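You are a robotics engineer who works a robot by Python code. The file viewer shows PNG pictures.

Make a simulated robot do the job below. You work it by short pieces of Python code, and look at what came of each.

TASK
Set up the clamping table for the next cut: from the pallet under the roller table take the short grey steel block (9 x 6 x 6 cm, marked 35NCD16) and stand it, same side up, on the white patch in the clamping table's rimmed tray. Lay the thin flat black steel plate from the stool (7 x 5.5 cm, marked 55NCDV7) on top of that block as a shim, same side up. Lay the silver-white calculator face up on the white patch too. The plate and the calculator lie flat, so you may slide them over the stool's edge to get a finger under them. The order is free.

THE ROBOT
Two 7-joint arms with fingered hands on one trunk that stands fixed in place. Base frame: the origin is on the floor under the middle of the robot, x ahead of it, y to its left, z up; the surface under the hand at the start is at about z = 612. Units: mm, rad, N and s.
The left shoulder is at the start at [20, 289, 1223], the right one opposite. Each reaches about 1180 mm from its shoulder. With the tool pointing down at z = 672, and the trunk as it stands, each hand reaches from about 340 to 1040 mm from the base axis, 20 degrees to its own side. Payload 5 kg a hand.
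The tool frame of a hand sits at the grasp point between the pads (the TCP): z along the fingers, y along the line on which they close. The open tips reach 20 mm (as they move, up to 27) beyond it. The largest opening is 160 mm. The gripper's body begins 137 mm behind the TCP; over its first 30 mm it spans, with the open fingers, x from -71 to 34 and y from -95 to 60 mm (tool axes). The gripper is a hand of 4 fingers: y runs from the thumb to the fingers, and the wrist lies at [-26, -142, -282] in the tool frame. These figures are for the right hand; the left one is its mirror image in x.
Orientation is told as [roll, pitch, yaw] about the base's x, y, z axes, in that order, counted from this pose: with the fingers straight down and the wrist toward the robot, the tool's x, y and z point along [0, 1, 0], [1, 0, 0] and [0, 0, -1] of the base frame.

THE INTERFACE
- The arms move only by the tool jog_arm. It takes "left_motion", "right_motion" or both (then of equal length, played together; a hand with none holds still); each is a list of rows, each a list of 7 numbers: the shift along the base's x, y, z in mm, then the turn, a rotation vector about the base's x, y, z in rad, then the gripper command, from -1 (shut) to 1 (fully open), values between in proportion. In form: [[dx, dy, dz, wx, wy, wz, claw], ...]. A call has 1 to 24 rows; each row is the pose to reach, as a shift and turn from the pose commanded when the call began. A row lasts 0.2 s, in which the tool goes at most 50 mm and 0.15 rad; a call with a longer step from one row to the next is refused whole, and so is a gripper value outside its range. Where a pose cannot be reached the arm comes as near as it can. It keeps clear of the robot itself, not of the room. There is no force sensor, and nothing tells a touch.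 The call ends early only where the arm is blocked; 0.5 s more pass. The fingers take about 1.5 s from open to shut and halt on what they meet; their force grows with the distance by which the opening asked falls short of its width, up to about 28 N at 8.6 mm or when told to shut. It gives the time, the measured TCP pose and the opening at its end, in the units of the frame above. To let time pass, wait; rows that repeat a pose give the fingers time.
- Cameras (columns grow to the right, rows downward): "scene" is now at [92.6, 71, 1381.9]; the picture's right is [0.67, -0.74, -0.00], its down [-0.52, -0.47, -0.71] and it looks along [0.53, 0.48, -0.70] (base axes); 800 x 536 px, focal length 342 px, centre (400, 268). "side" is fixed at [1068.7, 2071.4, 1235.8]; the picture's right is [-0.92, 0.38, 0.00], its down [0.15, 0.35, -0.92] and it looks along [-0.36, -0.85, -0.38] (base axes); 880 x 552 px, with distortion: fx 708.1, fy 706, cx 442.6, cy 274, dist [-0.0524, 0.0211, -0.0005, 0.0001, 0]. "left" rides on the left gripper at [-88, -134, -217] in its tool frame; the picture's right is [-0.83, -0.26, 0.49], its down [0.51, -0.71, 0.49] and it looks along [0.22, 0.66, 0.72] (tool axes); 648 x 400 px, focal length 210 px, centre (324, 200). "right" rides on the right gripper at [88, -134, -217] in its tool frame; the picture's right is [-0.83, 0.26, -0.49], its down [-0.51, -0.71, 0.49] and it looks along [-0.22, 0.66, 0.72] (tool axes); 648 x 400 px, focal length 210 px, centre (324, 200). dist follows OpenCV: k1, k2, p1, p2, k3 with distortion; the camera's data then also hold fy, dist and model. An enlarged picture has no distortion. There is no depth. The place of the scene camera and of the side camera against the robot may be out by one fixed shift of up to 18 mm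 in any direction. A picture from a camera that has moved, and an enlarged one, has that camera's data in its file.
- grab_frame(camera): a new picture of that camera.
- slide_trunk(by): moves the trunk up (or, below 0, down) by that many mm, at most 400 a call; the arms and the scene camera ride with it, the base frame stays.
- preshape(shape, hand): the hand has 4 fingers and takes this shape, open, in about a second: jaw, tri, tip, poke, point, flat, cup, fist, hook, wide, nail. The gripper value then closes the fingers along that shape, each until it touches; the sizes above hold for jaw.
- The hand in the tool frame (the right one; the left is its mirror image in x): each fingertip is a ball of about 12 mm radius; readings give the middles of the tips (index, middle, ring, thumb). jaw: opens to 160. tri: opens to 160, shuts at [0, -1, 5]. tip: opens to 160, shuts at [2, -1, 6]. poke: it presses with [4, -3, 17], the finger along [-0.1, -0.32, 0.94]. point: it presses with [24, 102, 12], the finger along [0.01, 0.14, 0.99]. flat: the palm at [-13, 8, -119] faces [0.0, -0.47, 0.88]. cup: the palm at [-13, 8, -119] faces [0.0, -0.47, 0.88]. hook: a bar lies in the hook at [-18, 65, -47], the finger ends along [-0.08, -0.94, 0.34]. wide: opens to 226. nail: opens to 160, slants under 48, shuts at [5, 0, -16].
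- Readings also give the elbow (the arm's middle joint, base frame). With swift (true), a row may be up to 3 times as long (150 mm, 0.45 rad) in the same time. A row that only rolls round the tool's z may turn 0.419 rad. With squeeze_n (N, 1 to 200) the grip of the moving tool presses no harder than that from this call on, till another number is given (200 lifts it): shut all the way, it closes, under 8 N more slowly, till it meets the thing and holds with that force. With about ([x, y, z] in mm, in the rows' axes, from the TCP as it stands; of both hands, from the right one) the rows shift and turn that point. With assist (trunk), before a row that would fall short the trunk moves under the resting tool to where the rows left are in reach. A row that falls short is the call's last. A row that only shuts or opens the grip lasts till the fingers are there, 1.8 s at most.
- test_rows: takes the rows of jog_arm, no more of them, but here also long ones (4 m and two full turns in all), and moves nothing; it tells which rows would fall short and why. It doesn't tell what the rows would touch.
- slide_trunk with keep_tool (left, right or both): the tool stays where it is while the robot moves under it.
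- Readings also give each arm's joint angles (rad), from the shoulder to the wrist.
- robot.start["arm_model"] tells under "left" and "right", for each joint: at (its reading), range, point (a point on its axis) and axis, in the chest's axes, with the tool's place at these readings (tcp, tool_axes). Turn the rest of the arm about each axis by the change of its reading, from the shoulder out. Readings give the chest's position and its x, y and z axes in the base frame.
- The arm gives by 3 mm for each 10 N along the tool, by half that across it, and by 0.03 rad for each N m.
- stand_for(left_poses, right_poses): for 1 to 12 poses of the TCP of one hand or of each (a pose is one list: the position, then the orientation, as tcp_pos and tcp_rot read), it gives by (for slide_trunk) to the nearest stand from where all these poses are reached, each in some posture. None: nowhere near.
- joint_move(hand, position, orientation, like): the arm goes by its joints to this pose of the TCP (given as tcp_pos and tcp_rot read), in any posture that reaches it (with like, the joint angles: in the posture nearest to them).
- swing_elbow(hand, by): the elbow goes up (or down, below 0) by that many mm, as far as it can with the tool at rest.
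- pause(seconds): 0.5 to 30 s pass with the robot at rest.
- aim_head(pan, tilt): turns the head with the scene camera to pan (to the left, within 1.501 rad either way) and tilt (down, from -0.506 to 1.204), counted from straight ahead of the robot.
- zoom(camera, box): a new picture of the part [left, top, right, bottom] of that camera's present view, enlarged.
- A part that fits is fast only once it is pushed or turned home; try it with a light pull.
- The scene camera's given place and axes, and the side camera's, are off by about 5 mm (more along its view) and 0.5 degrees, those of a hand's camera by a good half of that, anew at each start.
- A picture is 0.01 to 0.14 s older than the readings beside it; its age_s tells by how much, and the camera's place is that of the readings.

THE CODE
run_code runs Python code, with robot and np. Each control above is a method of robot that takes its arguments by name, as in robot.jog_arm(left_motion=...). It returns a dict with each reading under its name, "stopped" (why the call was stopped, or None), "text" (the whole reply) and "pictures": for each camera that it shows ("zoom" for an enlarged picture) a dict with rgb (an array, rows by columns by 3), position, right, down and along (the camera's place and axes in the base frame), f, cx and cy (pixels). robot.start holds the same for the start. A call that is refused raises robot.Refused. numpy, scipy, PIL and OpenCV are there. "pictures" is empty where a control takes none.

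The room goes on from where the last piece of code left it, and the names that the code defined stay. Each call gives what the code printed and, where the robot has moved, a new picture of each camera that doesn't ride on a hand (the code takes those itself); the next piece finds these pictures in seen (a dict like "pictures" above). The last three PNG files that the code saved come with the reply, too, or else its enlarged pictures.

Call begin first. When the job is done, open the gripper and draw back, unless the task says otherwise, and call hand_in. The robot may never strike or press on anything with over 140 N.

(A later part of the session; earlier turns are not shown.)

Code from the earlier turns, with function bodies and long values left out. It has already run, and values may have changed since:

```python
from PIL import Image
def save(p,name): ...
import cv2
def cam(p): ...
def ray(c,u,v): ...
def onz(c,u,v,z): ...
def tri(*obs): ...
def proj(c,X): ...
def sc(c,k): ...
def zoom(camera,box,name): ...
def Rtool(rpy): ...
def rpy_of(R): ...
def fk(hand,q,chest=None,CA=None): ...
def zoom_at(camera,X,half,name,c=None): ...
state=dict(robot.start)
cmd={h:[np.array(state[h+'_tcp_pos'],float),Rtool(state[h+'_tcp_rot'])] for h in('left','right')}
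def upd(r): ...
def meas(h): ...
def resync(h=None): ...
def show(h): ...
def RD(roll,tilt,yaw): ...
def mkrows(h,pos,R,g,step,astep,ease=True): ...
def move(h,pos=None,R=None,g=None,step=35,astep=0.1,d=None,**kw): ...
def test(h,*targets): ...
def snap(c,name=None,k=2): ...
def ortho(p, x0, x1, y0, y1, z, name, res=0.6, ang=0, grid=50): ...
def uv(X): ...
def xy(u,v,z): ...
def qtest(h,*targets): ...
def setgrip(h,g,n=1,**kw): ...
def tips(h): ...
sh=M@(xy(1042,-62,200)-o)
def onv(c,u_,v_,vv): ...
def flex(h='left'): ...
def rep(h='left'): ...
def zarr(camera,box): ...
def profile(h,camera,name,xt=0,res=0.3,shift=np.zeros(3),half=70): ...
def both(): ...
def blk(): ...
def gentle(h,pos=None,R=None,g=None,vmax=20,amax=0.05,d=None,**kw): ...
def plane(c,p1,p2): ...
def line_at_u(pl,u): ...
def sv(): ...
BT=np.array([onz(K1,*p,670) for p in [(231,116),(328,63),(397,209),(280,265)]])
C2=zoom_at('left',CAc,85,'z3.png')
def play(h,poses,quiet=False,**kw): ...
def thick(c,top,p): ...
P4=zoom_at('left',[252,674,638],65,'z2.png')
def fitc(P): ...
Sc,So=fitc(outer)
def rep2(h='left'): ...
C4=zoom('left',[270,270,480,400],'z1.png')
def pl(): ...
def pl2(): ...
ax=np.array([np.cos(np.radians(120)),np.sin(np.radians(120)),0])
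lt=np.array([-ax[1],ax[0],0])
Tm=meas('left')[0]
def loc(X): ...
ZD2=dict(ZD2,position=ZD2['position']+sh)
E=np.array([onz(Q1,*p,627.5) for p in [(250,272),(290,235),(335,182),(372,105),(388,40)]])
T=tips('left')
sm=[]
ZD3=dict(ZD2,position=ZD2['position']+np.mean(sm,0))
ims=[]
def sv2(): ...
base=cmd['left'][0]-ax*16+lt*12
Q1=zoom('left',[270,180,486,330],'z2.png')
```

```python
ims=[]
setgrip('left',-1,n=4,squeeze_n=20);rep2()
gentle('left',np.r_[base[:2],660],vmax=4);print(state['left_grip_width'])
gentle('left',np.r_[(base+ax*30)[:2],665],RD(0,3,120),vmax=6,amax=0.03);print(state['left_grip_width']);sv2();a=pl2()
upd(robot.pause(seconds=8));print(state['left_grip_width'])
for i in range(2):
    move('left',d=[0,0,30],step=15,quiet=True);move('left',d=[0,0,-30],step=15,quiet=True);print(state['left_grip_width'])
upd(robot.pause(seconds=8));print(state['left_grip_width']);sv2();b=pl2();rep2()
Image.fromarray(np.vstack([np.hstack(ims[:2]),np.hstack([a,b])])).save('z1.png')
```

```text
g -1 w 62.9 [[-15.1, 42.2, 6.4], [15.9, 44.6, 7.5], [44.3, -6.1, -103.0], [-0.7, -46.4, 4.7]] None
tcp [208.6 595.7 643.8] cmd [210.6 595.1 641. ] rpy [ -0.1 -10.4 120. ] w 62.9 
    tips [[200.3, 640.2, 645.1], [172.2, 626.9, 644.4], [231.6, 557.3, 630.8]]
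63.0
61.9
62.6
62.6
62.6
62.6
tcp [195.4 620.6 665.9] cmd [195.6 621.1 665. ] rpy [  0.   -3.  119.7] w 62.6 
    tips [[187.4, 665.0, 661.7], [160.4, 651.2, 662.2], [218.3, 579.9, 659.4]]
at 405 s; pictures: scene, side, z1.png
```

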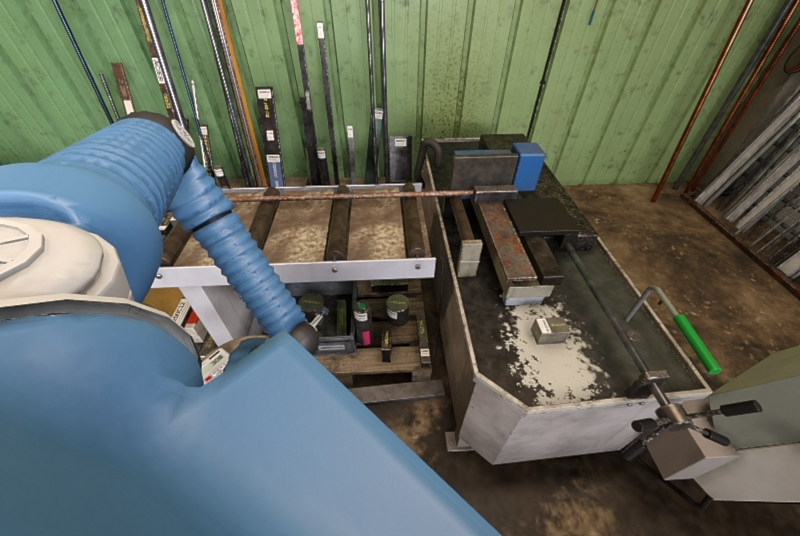

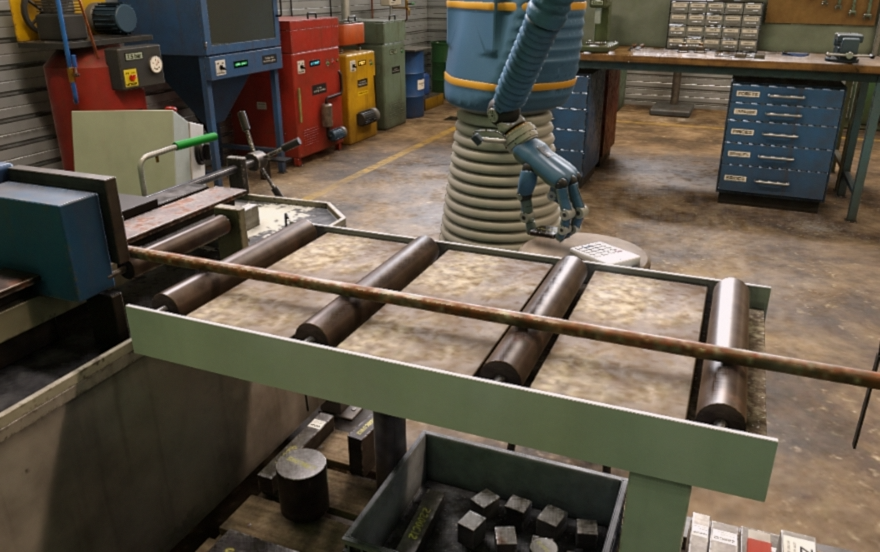

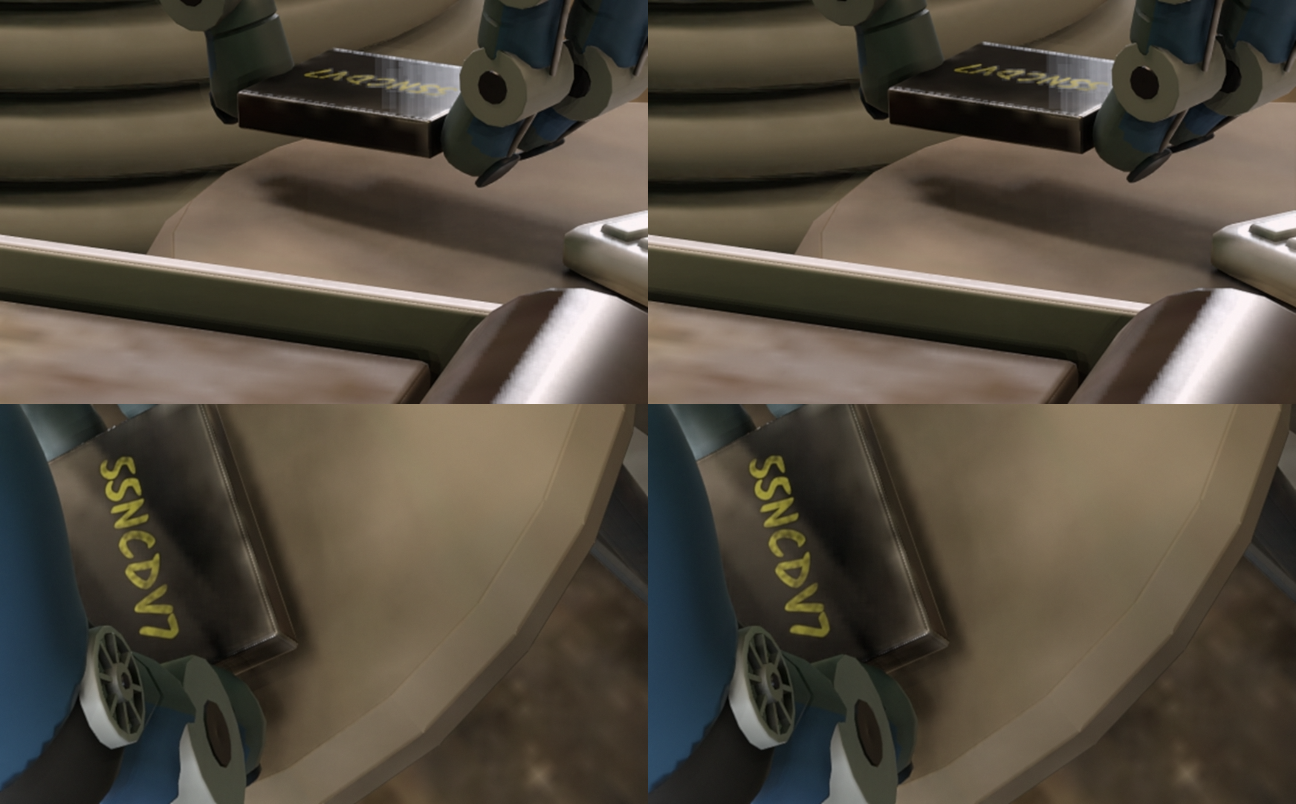

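```python
print(qtest('left',([230,630,800],RD(0,0,110)),([430,600,930],RD(0,0,60)),([600,420,950],RD(0,0,15))))
ok=gentle('left',[230,630,800],RD(0,0,110),vmax=30,amax=0.1)
ok=ok and gentle('left',[430,600,930],RD(0,0,60),vmax=35,amax=0.11)
ok=ok and gentle('left',[600,420,950],RD(0,0,15),vmax=35,amax=0.11);print(state['left_grip_width']);show('left')
upd(robot.slide_trunk(by=-160));resync();print(state['left_grip_width'],state['chest position'])
BC=BT.mean(0);byaw=np.degrees(np.arctan2(*((BT[0]+BT[1]-BT[2]-BT[3])[[1,0]])));print(BC,byaw)
print(qtest('left',(xy(700,-330,800),RD(0,0,-15)),(np.r_[BC[:2],760],RD(0,0,byaw)),(np.r_[BC[:2],685],RD(0,0,byaw))))
ok=ok and gentle('left',xy(700,-330,800),RD(0,0,-15),vmax=30,amax=0.1)
ok=ok and gentle('left',np.r_[BC[:2],760],RD(0,0,byaw),vmax=25,amax=0.08);rep2();show('left')
K3=zoom('left',[270,170,486,330],'z1.png')
K4=zoom('scene',[520,235,640,335],'z2.png')
```

```text
every row is in reach
61.9
left t 413.9 pos [600.1, 420.8, 949.6] rpy° [ 0.1  0.  15. ] w 61.9 elbow [212.8, 694.4, 1423.2] q [1.927, 1.173, 0.775, 2.159, 0.677, 1.007, -1.534] stopped None
61.3 [5.8, 1.6, 1215.2]
[877.9 126.5 670. ] -43.99545875178565
every row is in reach
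tcp [877.8 124.7 757.9] cmd [877.9 126.5 760. ] rpy [  0.    0.5 -43.9] w 61.2 
    tips [[898.3, 84.6, 750.7], [919.8, 105.4, 751.6], [843.5, 157.4, 753.0]]
left t 423.4 pos [877.8, 124.7, 757.9] rpy° [  0.    0.5 -43.9] w 61.2 elbow [460.6, 279.9, 1300.6] q [1.838, -0.014, 0.098, 1.011, 0.815, -0.463, -1.426] stopped None
at 423 s; pictures: scene, side, z1.png, z2.png
```

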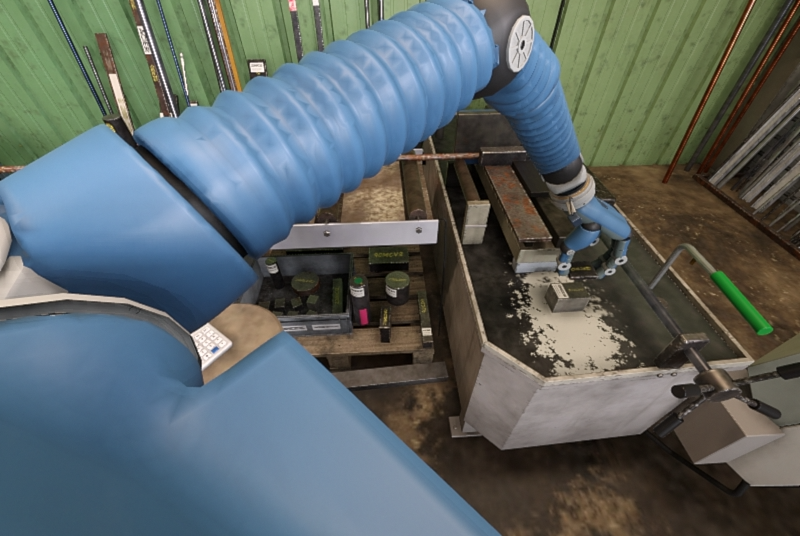

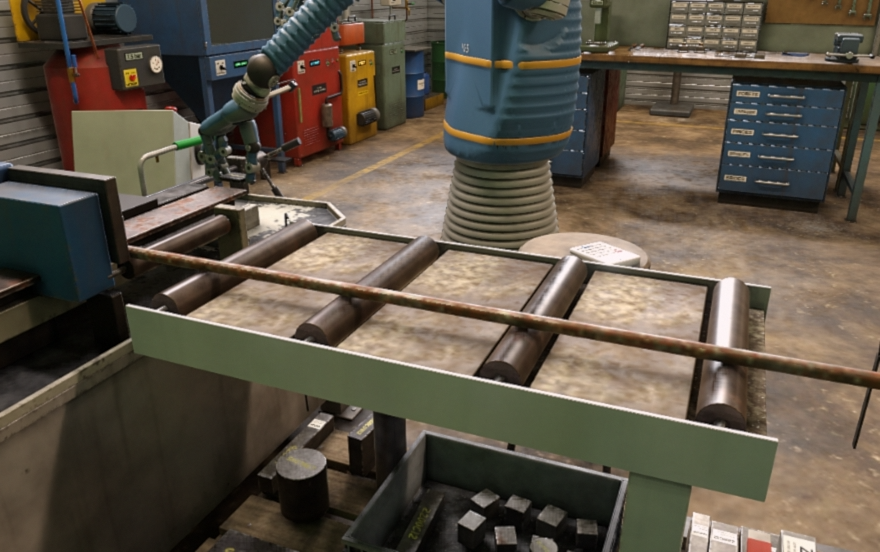

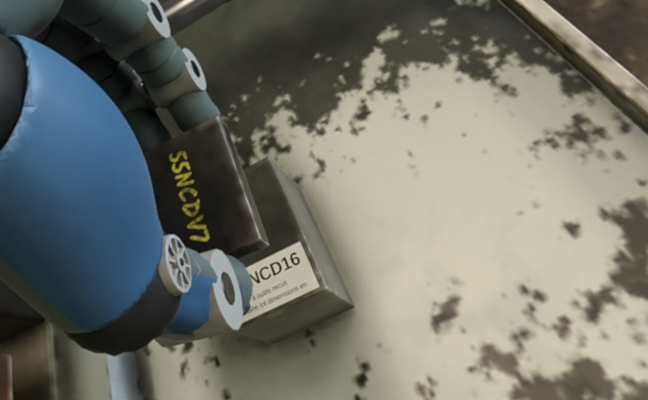

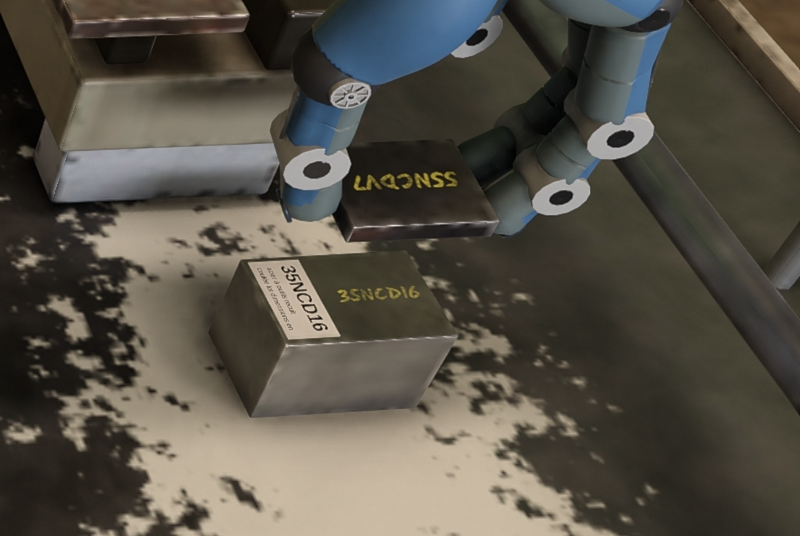

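```python
sm=[]
for X,p in [(BT[0],(438,251)) if False else (BT[1],(457,335)),(BT[2],(286,344)),(BT[3],(241,259))]:
    o,d=ray(K4,*p);M=np.eye(3)-np.outer(d,d);sm.append(M@(X-o))
print(np.array(sm));K4c=dict(K4,position=K4['position']+np.mean(sm,0))
print('block chk',uv(onz(K3,319,285,670)),uv(BT[2]),uv(onz(K3,270,156,670)),uv(BT[1]))
NRt,e1=tri((K3,260,241),(K4c,352,229));FRt,e2=tri((K3,219,116),(K4c,499,221))
print(uv(NRt),e1,uv(FRt),e2,np.linalg.norm(NRt-FRt))
FLt=onz(K4c,455,139,FRt[2]);print(uv(FLt),np.linalg.norm(FLt-FRt))
pa=(FRt-NRt)/np.linalg.norm(FRt-NRt);pyaw=np.degrees(np.arctan2(pa[1],pa[0]));print('plate yaw',pyaw,'slope',np.degrees(np.arcsin(pa[2])))
pc=(NRt+FRt)/2+27.5*np.array([-pa[1],pa[0],0]);print('plate centre',uv(pc),'tcp',uv(meas('left')[0]),'block',uv(BC))
print(np.array([uv(t) for t in tips('left')]))
```

```text
[[  3.  -17.    2.6]
 [  3.6 -16.3   1.7]
 [  4.1 -16.4   1.4]]
block chk [ 687.6 -483.8  670. ] [ 684.3 -481.7  670. ] [ 685.5 -570.1  670. ] [ 686.  -570.4  670. ]
[ 688.3 -489.4  748.5] [0.5 0.5] [ 685.6 -557.8  753.4] [0.2 0.2] 68.62512044478355
[ 742.1 -561.6  753.4] 56.594137450988406
plate yaw -47.787935423367216 slope 4.079799775385429
plate centre [ 714.4 -524.7  751. ] tcp [ 713.5 -526.3  757.9] block [ 714.8 -525.1  670. ]
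[[ 700.  -569.3  750.7]
 [ 729.9 -569.5  751.6]
 [ 757.6 -519.5  862. ]
 [ 712.  -479.   753. ]]
at 423 s; pictures: none, as the robot has not moved
```

```python
RB=RD(0,-1.5,byaw+3.5)
Tp=np.r_[BC[:2],0]+xy(0.3,0,0)
ims=[]
def sv(): ims.append(cv2.resize(zarr('scene',[535,262,615,316])['rgb'],(648,434)))
gentle('left',Tp+[0,0,705],RB,vmax=12);rep2();sv()
for z in [693,689,686]:
    gentle('left',Tp+[0,0,z],RB,vmax=4);rep2();sv()
Image.fromarray(np.vstack([np.hstack(ims[:2]),np.hstack(ims[2:])])).save('z1.png')
K3=zoom('left',[270,170,486,330],'z2.png')
```

```text
tcp [878.9 126.6 702.5] cmd [878.1 126.7 705. ] rpy [ -0.1   1.4 -40.6] w 61.2 
    tips [[901.6, 87.8, 694.6], [921.9, 109.8, 695.4], [842.7, 157.3, 698.4]]
tcp [876.6 127.1 692.6] cmd [878.1 126.7 693. ] rpy [ -0.1   1.2 -40.6] w 61.3 
    tips [[897.5, 88.1, 685.7], [919.6, 110.3, 685.7], [840.5, 157.8, 688.3]]
tcp [880.2 126.8 692.6] cmd [878.1 126.7 689. ] rpy [ -0.5   0.5 -40.7] w 61.9 
    tips [[901.0, 86.9, 686.6], [923.0, 109.6, 686.2], [844.1, 158.5, 688.2]]
tcp [880.7 126.4 692.2] cmd [878.1 126.7 686. ] rpy [ -0.6   0.4 -40.8] w 61.9 
    tips [[901.4, 86.5, 686.3], [923.5, 109.2, 685.8], [844.6, 158.1, 687.7]]
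at 430 s; pictures: scene, side, z1.png, z2.png
```

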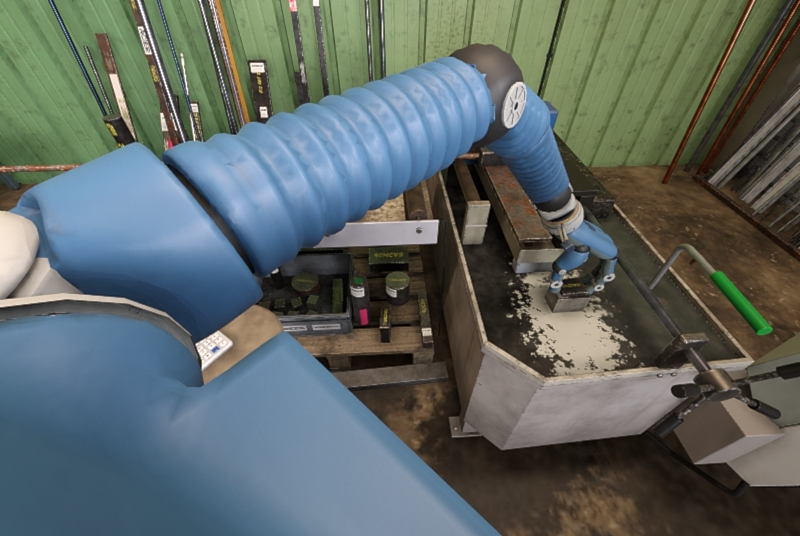

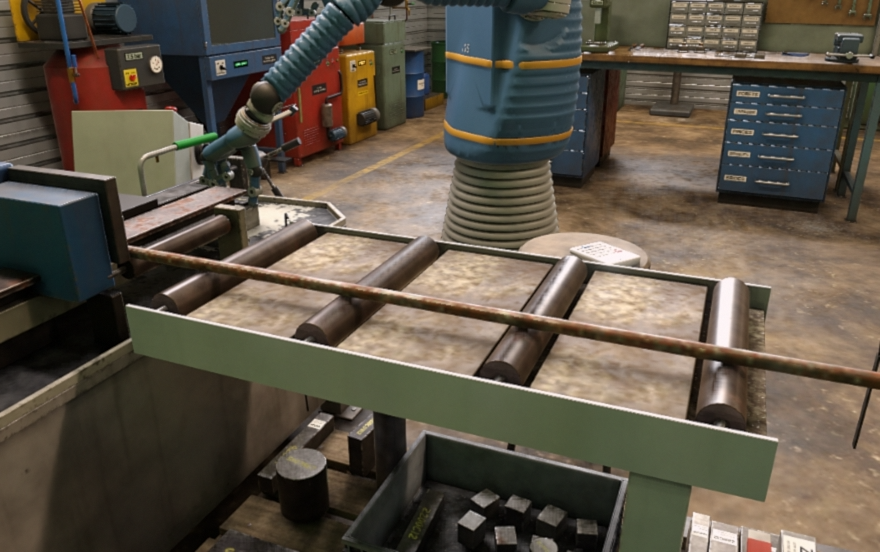

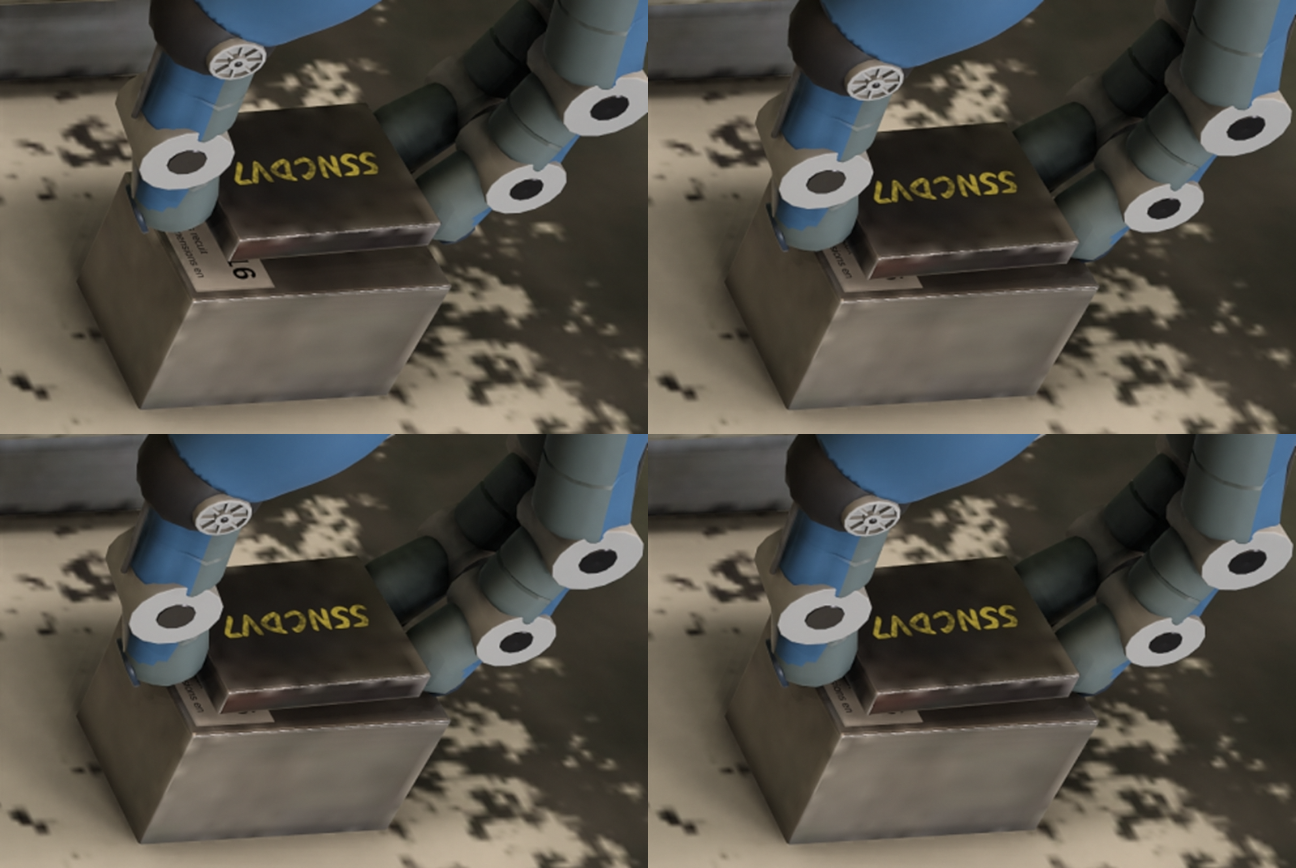

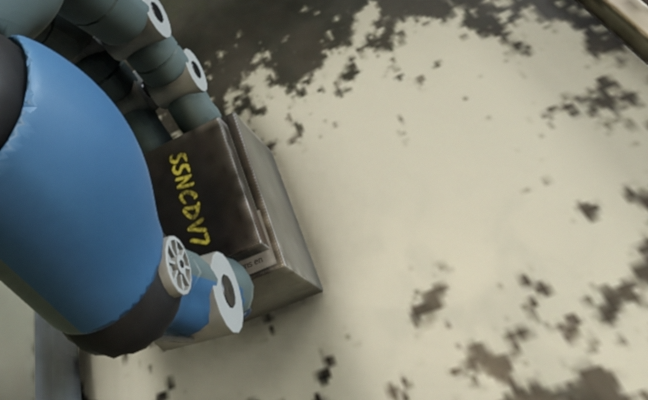

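```python
ims=[]
gentle('left',Tp+[-0.5,0,691.5],RB,vmax=3);rep2()
for s in [5,2]:
    setgrip('left',-1,n=4,squeeze_n=s);sv()
setgrip('left',-0.07,n=2,squeeze_n=2);sv()
gentle('left',d=[0,0,6],g=0.1,vmax=4,squeeze_n=200)
gentle('left',d=[0,0,90],vmax=20);sv()
Image.fromarray(np.vstack([np.hstack(ims[:2]),np.hstack(ims[2:])])).save('z1.png')
gentle('left',xy(740,-480,800),RD(0,8,-44),vmax=20)
K5=zoom_at('left',BC,75,'z2.png')
```

```text
tcp [880.1 126.7 692.7] cmd [877.6 126.7 691.5] rpy [ -0.4   0.7 -40.7] w 61.9 
    tips [[901.8, 87.4, 686.6], [923.0, 111.2, 686.0], [843.5, 157.5, 688.5]]
g -1 w 63.9 [[-16.0, 43.3, 5.9], [14.9, 43.5, 6.1], [45.7, -6.9, -102.7], [0.0, -47.6, 5.2]] None
g -1 w 65.1 [[-15.3, 42.3, 5.9], [14.9, 43.5, 6.1], [44.7, -9.6, -93.6], [0.1, -48.4, 5.1]] None
g -0.07 w 74.5 [[-16.4, 47.7, 6.6], [14.9, 48.1, 6.1], [44.7, -9.6, -93.6], [-0.1, -52.5, 4.2]] None
at 440 s; pictures: scene, side, z1.png, z2.png
```

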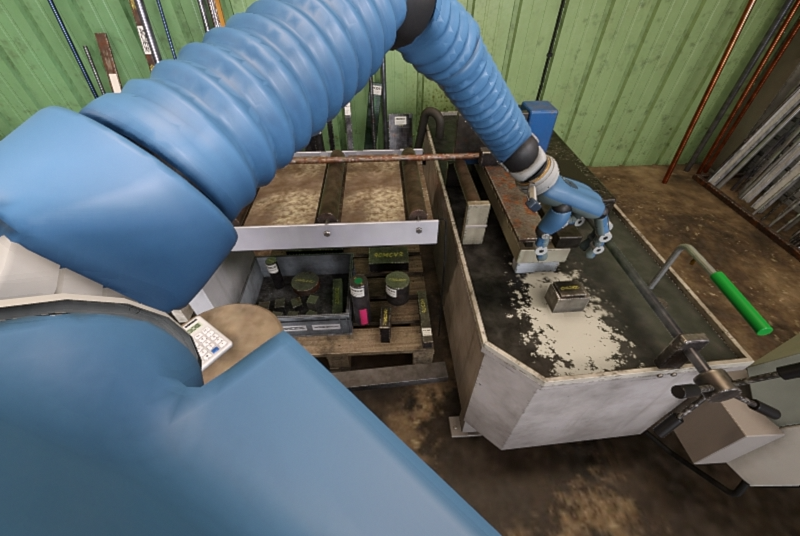

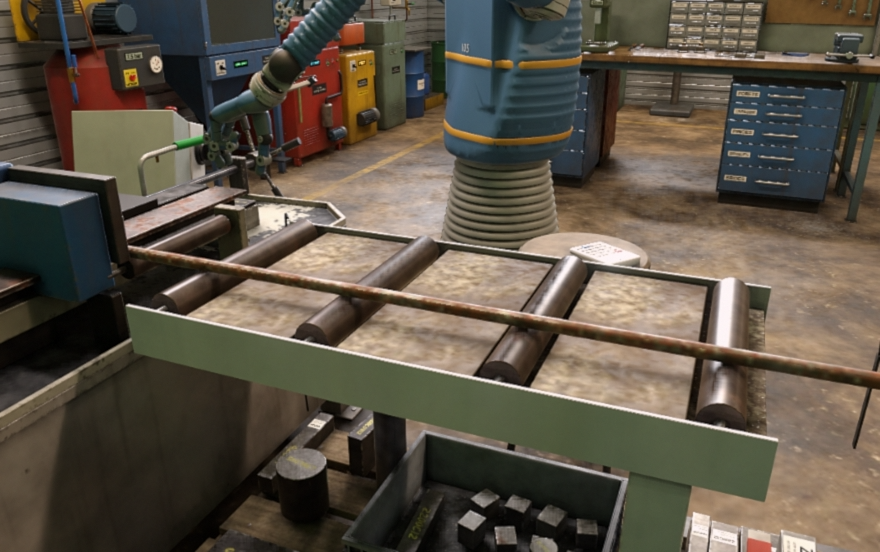

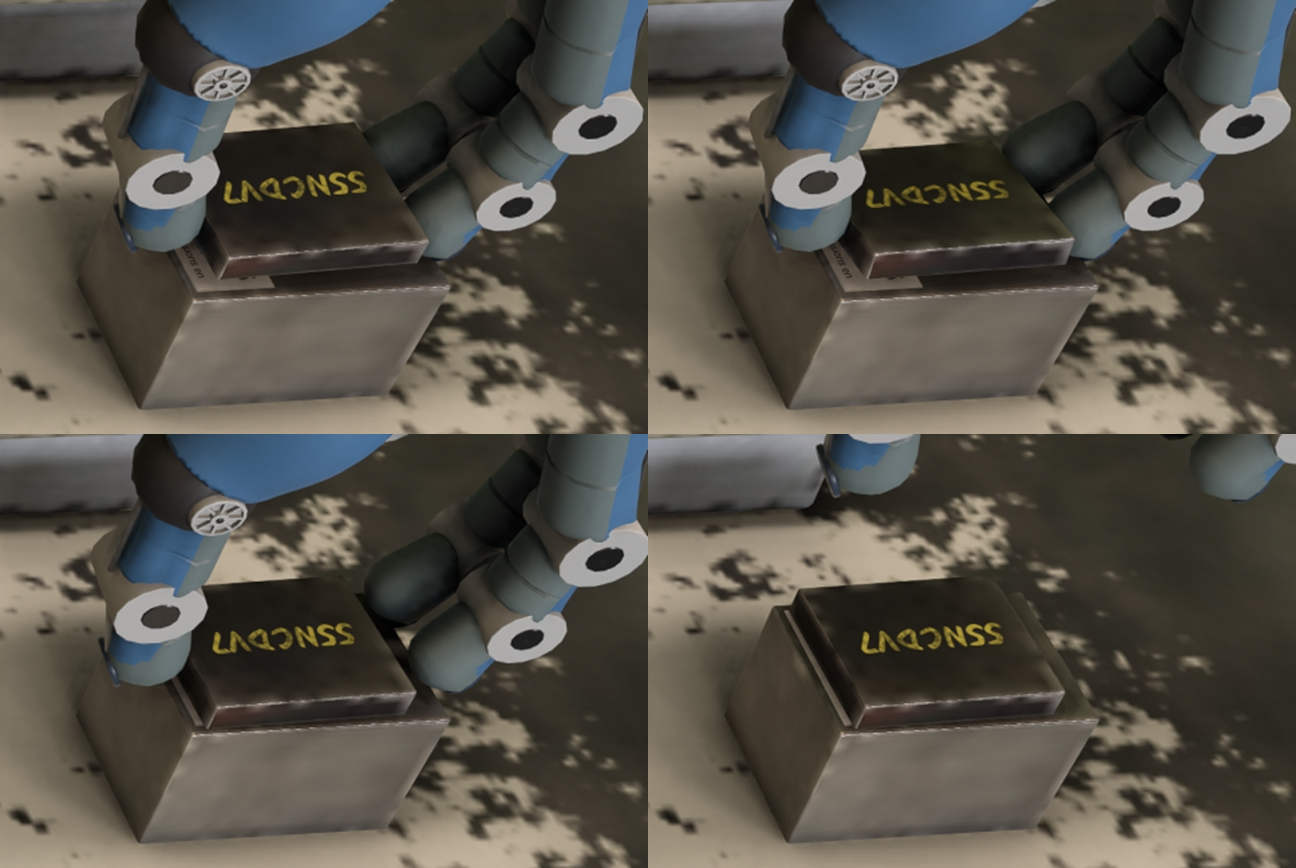

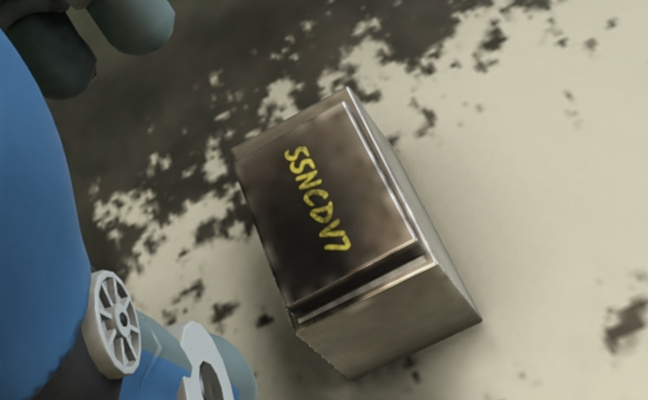

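```python
move('left',xy(700,-300,830),RD(0,0,-10),g=0.8,step=40,astep=0.12,quiet=True)
upd(robot.slide_trunk(by=160));resync()
print(qtest('left',([500,520,900],RD(0,0,20)),([250,720,860],RD(0,0,20)),([90,800,780],RD(0,0,15)),([110,765,648],RD(0,0,15))))
move('left',[500,520,900],RD(0,0,20),step=40,quiet=True)
move('left',[250,720,860],RD(0,0,20),step=40,quiet=True)
move('left',[70,810,790],RD(0,0,15),step=35)
L13=snap('left','left.png')
C5=zoom_at('left',[112,762,640],100,'z2.png')
```

```text
every row is in reach
left t 453.9 pos [72.3, 809.7, 791.3] rpy° [-0.2 -0.1 15.5] w 146.5 elbow [84.0, 727.2, 1451.8] q [2.52, 1.269, -1.356, 1.782, -1.37, 1.038, 0.222] stopped None
at 454 s; pictures: scene, side, left.png, z2.png
```

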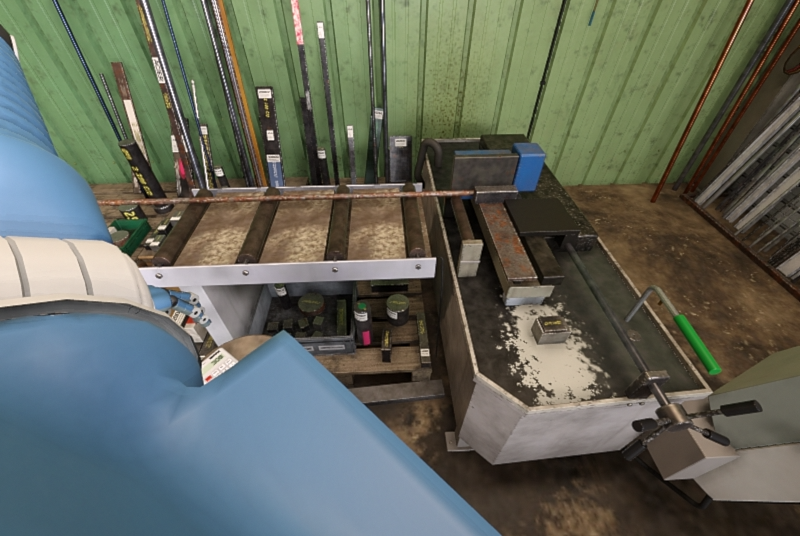

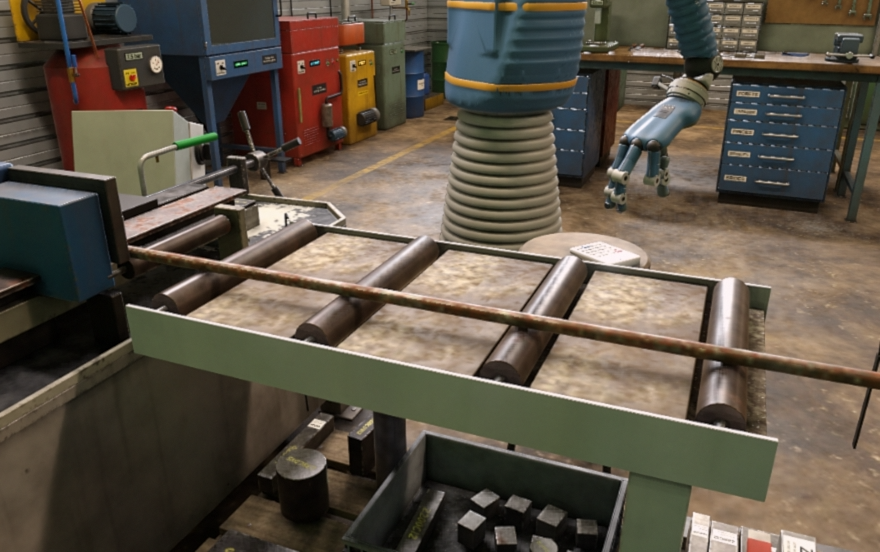

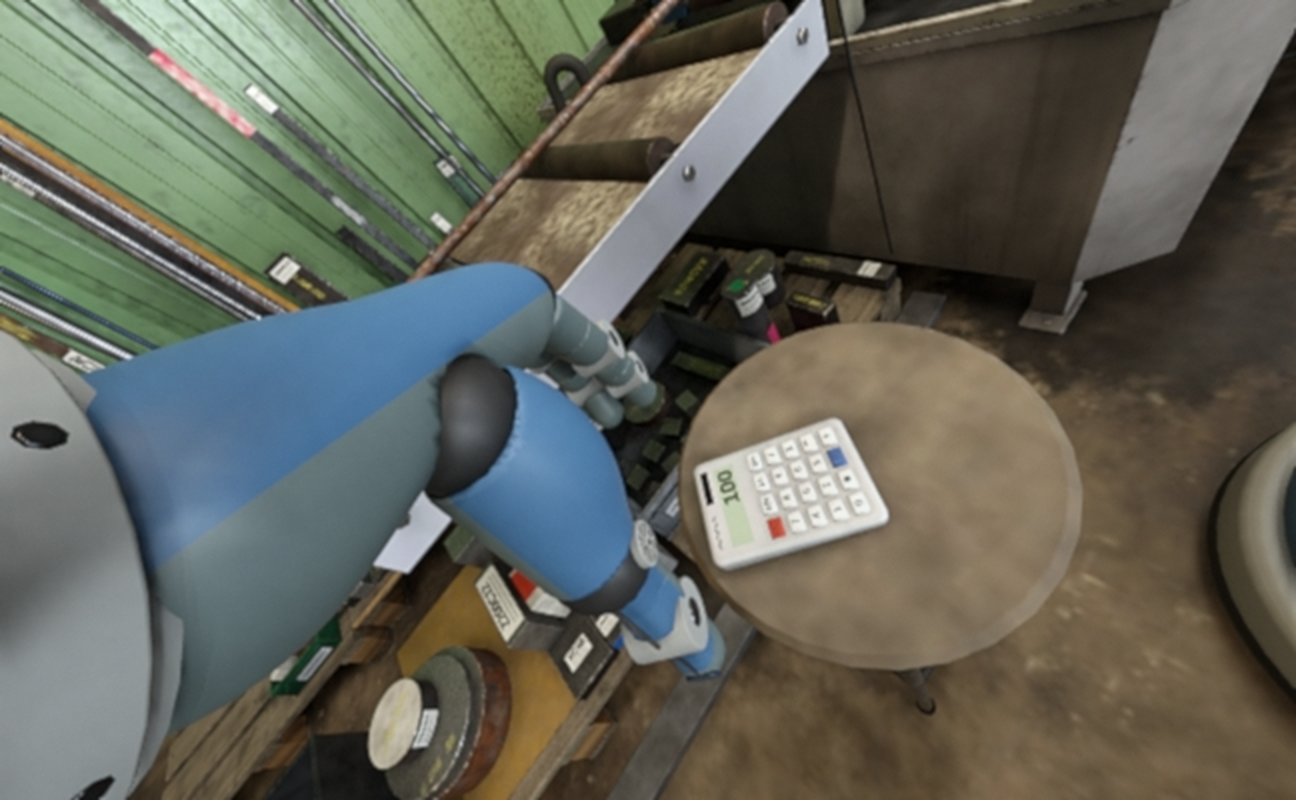

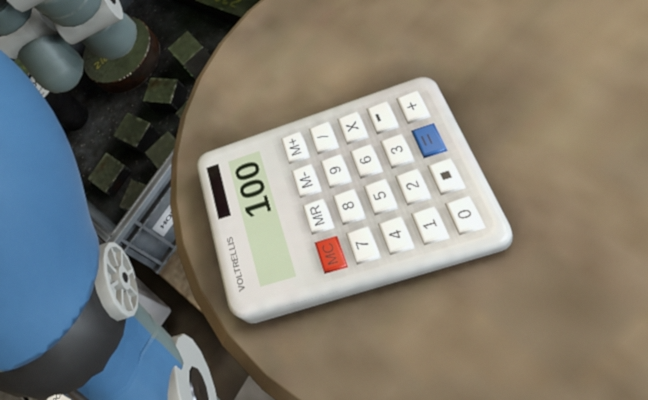

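```python
for k,o in {'blue':[(C2,421,297),(C4,378,180),(C5,428,139),(P4,110,37)],'red':[(C2,267,220),(C4,261,328),(C5,331,254)],'solar':[(C2,311,92),(C4,133,208),(C5,218,191)],'lcd NL':[(C2,240,194),(C4,218,352),(C5,296,277)]}.items():
    X,e=tri(*o);print(k,X,e)
p=zarr('left',[330,190,470,300])
ortho(p,680,800+0,-110,-110+1,641,None) if False else None
CAng=np.radians(105)
ortho(p,610,810,-390,-220,641,'o1.png',res=0.25,ang=CAng,grid=10)
```

```text
blue [134.6 701.9 636.1] [2.9 4.  0.7 2.9]
red [ 82.  763.5 643.5] [3.5 2.9 0.8]
solar [130.  821.1 644.4] [3.7 3.1 0.6]
lcd NL [ 73.5 784.2 643.4] [4.  3.5 1. ]
at 454 s; pictures: o1.png
```

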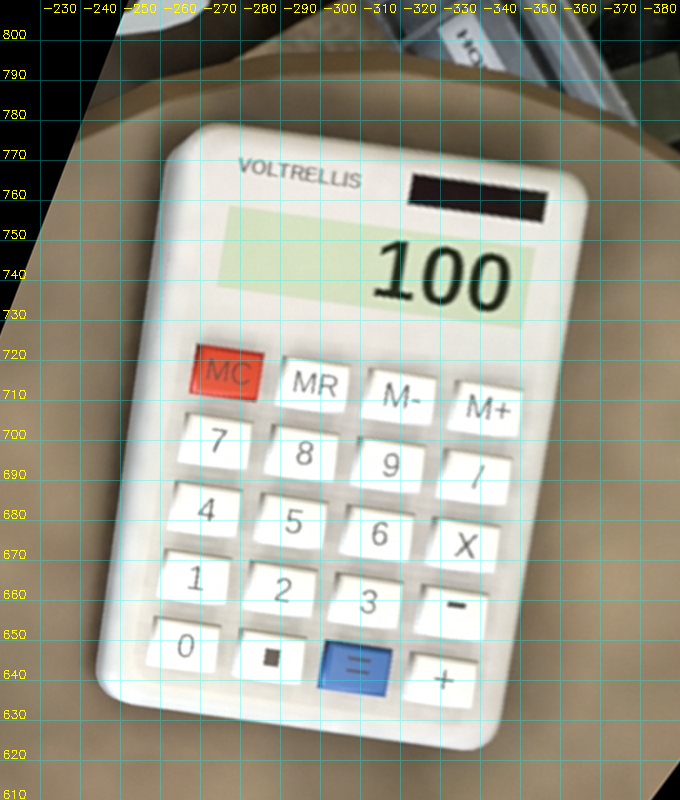

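```python
cy=97.3;cax=np.array([np.cos(np.radians(cy)),np.sin(np.radians(cy)),0]);cw=np.array([cax[1],-cax[0],0])
CC=np.array([114.6,756.4,0])
RK=RD(0,1,cy-90)
G0=CC+cax*8
move('left',G0+[0,0,720],RK,g=0.55,step=20,quiet=True)
gentle('left',G0+[0,0,668],RK,vmax=12);rep2()
C6=zoom('left',[250,160,480,340],'z1.png')
for z in [653,649,646]:
    gentle('left',G0+[0,0,z],RK,vmax=4);rep2()
C7=zoom('left',[250,160,480,340],'z2.png')
zoom('side',[550,205,660,274],'z3.png');
```

```text
tcp [114.7 763.1 667.9] cmd [113.6 764.3 668. ] rpy [-0.3 -1.1  7.6] w 123.6 
    tips [[190.0, 758.7, 663.5], [186.4, 787.9, 662.8], [40.0, 752.7, 661.9]]
tcp [112.9 763.3 653.3] cmd [113.6 764.3 653. ] rpy [-0.2 -1.1  7.6] w 123.6 
    tips [[188.2, 759.0, 648.8], [184.6, 788.1, 648.3], [38.2, 752.9, 647.3]]
tcp [112.9 763.6 650.4] cmd [113.6 764.3 649. ] rpy [-0.2 -1.1  7.6] w 123.6 
    tips [[188.2, 759.3, 645.9], [184.6, 788.4, 645.4], [38.2, 753.2, 644.4]]
tcp [113.  763.  649.2] cmd [113.6 764.3 646. ] rpy [-0.1 -0.7  7.6] w 123.5 
    tips [[188.3, 758.7, 644.2], [184.6, 787.9, 643.7], [38.3, 752.5, 643.7]]
at 461 s; pictures: scene, side, z1.png, z2.png, z3.png
```

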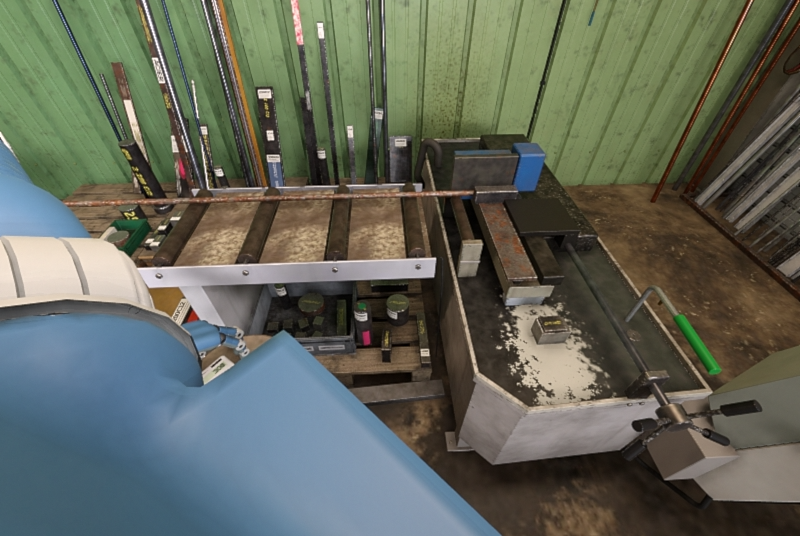

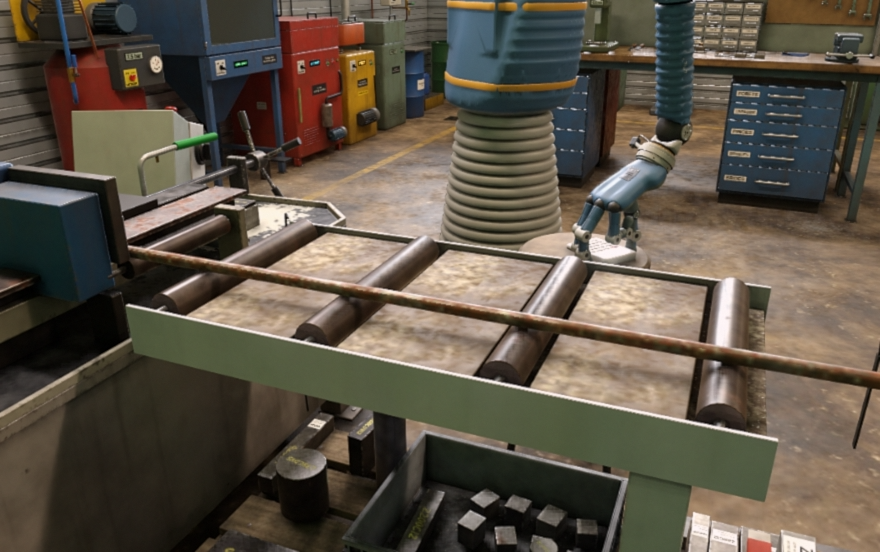

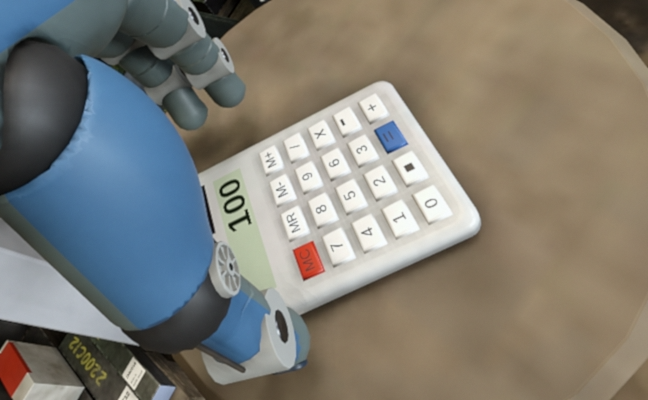

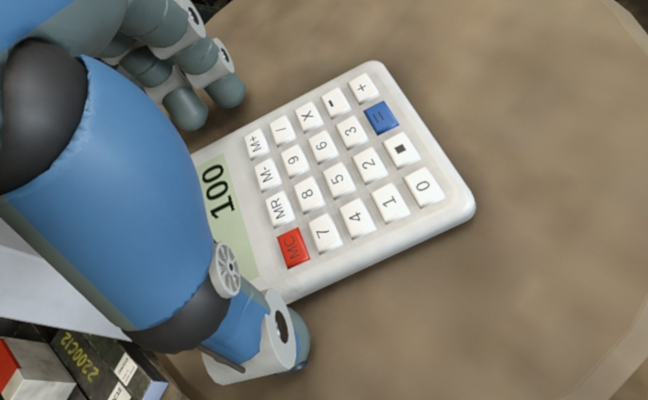

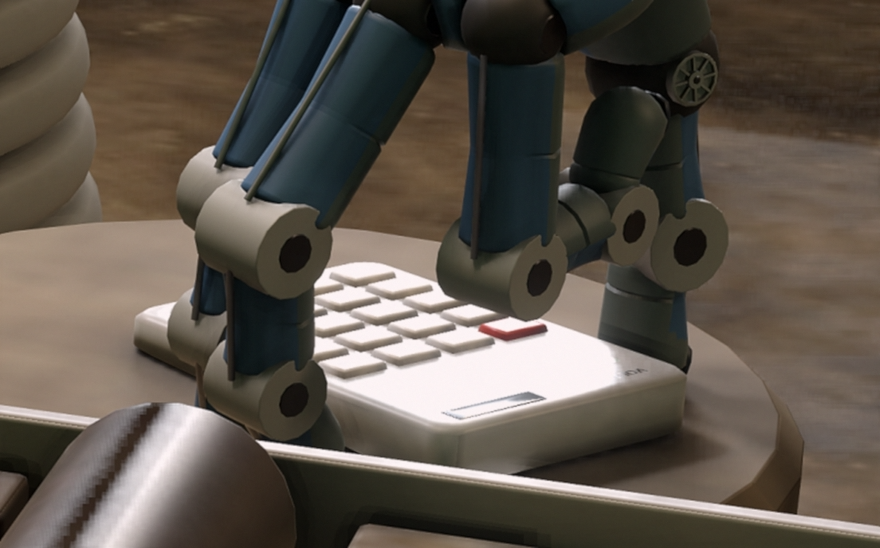

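```python
ims=[]
def cv_(): ims.append(np.hstack([zarr('left',[250,160,480,340])['rgb'],cv2.resize(zarr('side',[555,215,655,274])['rgb'],(642,400))]))
gentle('left',G0+[0,0,647.5],RK,vmax=4)
setgrip('left',-1,squeeze_n=5);setgrip('left',-1,n=2,squeeze_n=5);rep2()
setgrip('left',-1,n=3,squeeze_n=12);rep2();cv_()
gentle('left',G0+[0,0,657],RK,vmax=2);rep2();cv_()
gentle('left',G0+[8,-10,672],RK,vmax=4);rep2();cv_()
upd(robot.pause(seconds=6));rep2();cv_()
Image.fromarray(np.vstack(ims[:2])).save('z1.png');Image.fromarray(np.vstack(ims[2:])).save('z2.png')
```

```text
g -1 w 94.5 [[-15.3, 56.2, 6.1], [15.0, 57.9, 5.6], [45.4, -11.2, -91.4], [0.2, -65.0, 3.7]] None
g -1 w 93.8 [[-15.3, 56.2, 6.1], [15.1, 57.4, 6.7], [45.0, -8.7, -99.2], [0.3, -64.8, 4.2]] None
tcp [113.7 763.1 647.5] cmd [113.6 764.3 647.5] rpy [-0.2 -0.8  7.4] w 93.8 
    tips [[171.5, 755.2, 642.2], [168.7, 785.5, 641.6], [49.5, 755.0, 642.4]]
g -1 w 92.8 [[-16.7, 55.2, 6.1], [15.1, 56.7, 5.7], [44.6, -6.9, -101.8], [0.3, -65.1, 4.6]] None
tcp [113.6 763.2 647.5] cmd [113.6 764.3 647.5] rpy [-0.2 -0.8  7.4] w 92.8 
    tips [[170.6, 753.8, 642.2], [167.9, 785.5, 642.5], [49.1, 755.1, 642.0]]
tcp [112.6 764.3 658.9] cmd [113.6 764.3 657. ] rpy [ 0.1 -1.2  7.6] w 92.9 
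    tips [[171.2, 755.3, 653.7], [167.2, 787.1, 654.7], [48.1, 756.0, 652.9]]
tcp [120.3 752.5 673.1] cmd [121.6 754.3 672. ] rpy [ 0.1 -1.2  7.6] w 92.9 
    tips [[178.9, 743.5, 667.9], [174.9, 775.3, 668.9], [55.8, 744.2, 667.1]]
tcp [120.4 752.4 673.1] cmd [121.6 754.3 672. ] rpy [ 0.1 -1.2  7.6] w 92.9 
    tips [[176.6, 744.7, 668.4], [175.0, 775.2, 668.9], [55.5, 743.8, 666.3]]
at 476 s; pictures: scene, side, z1.png, z2.png
```

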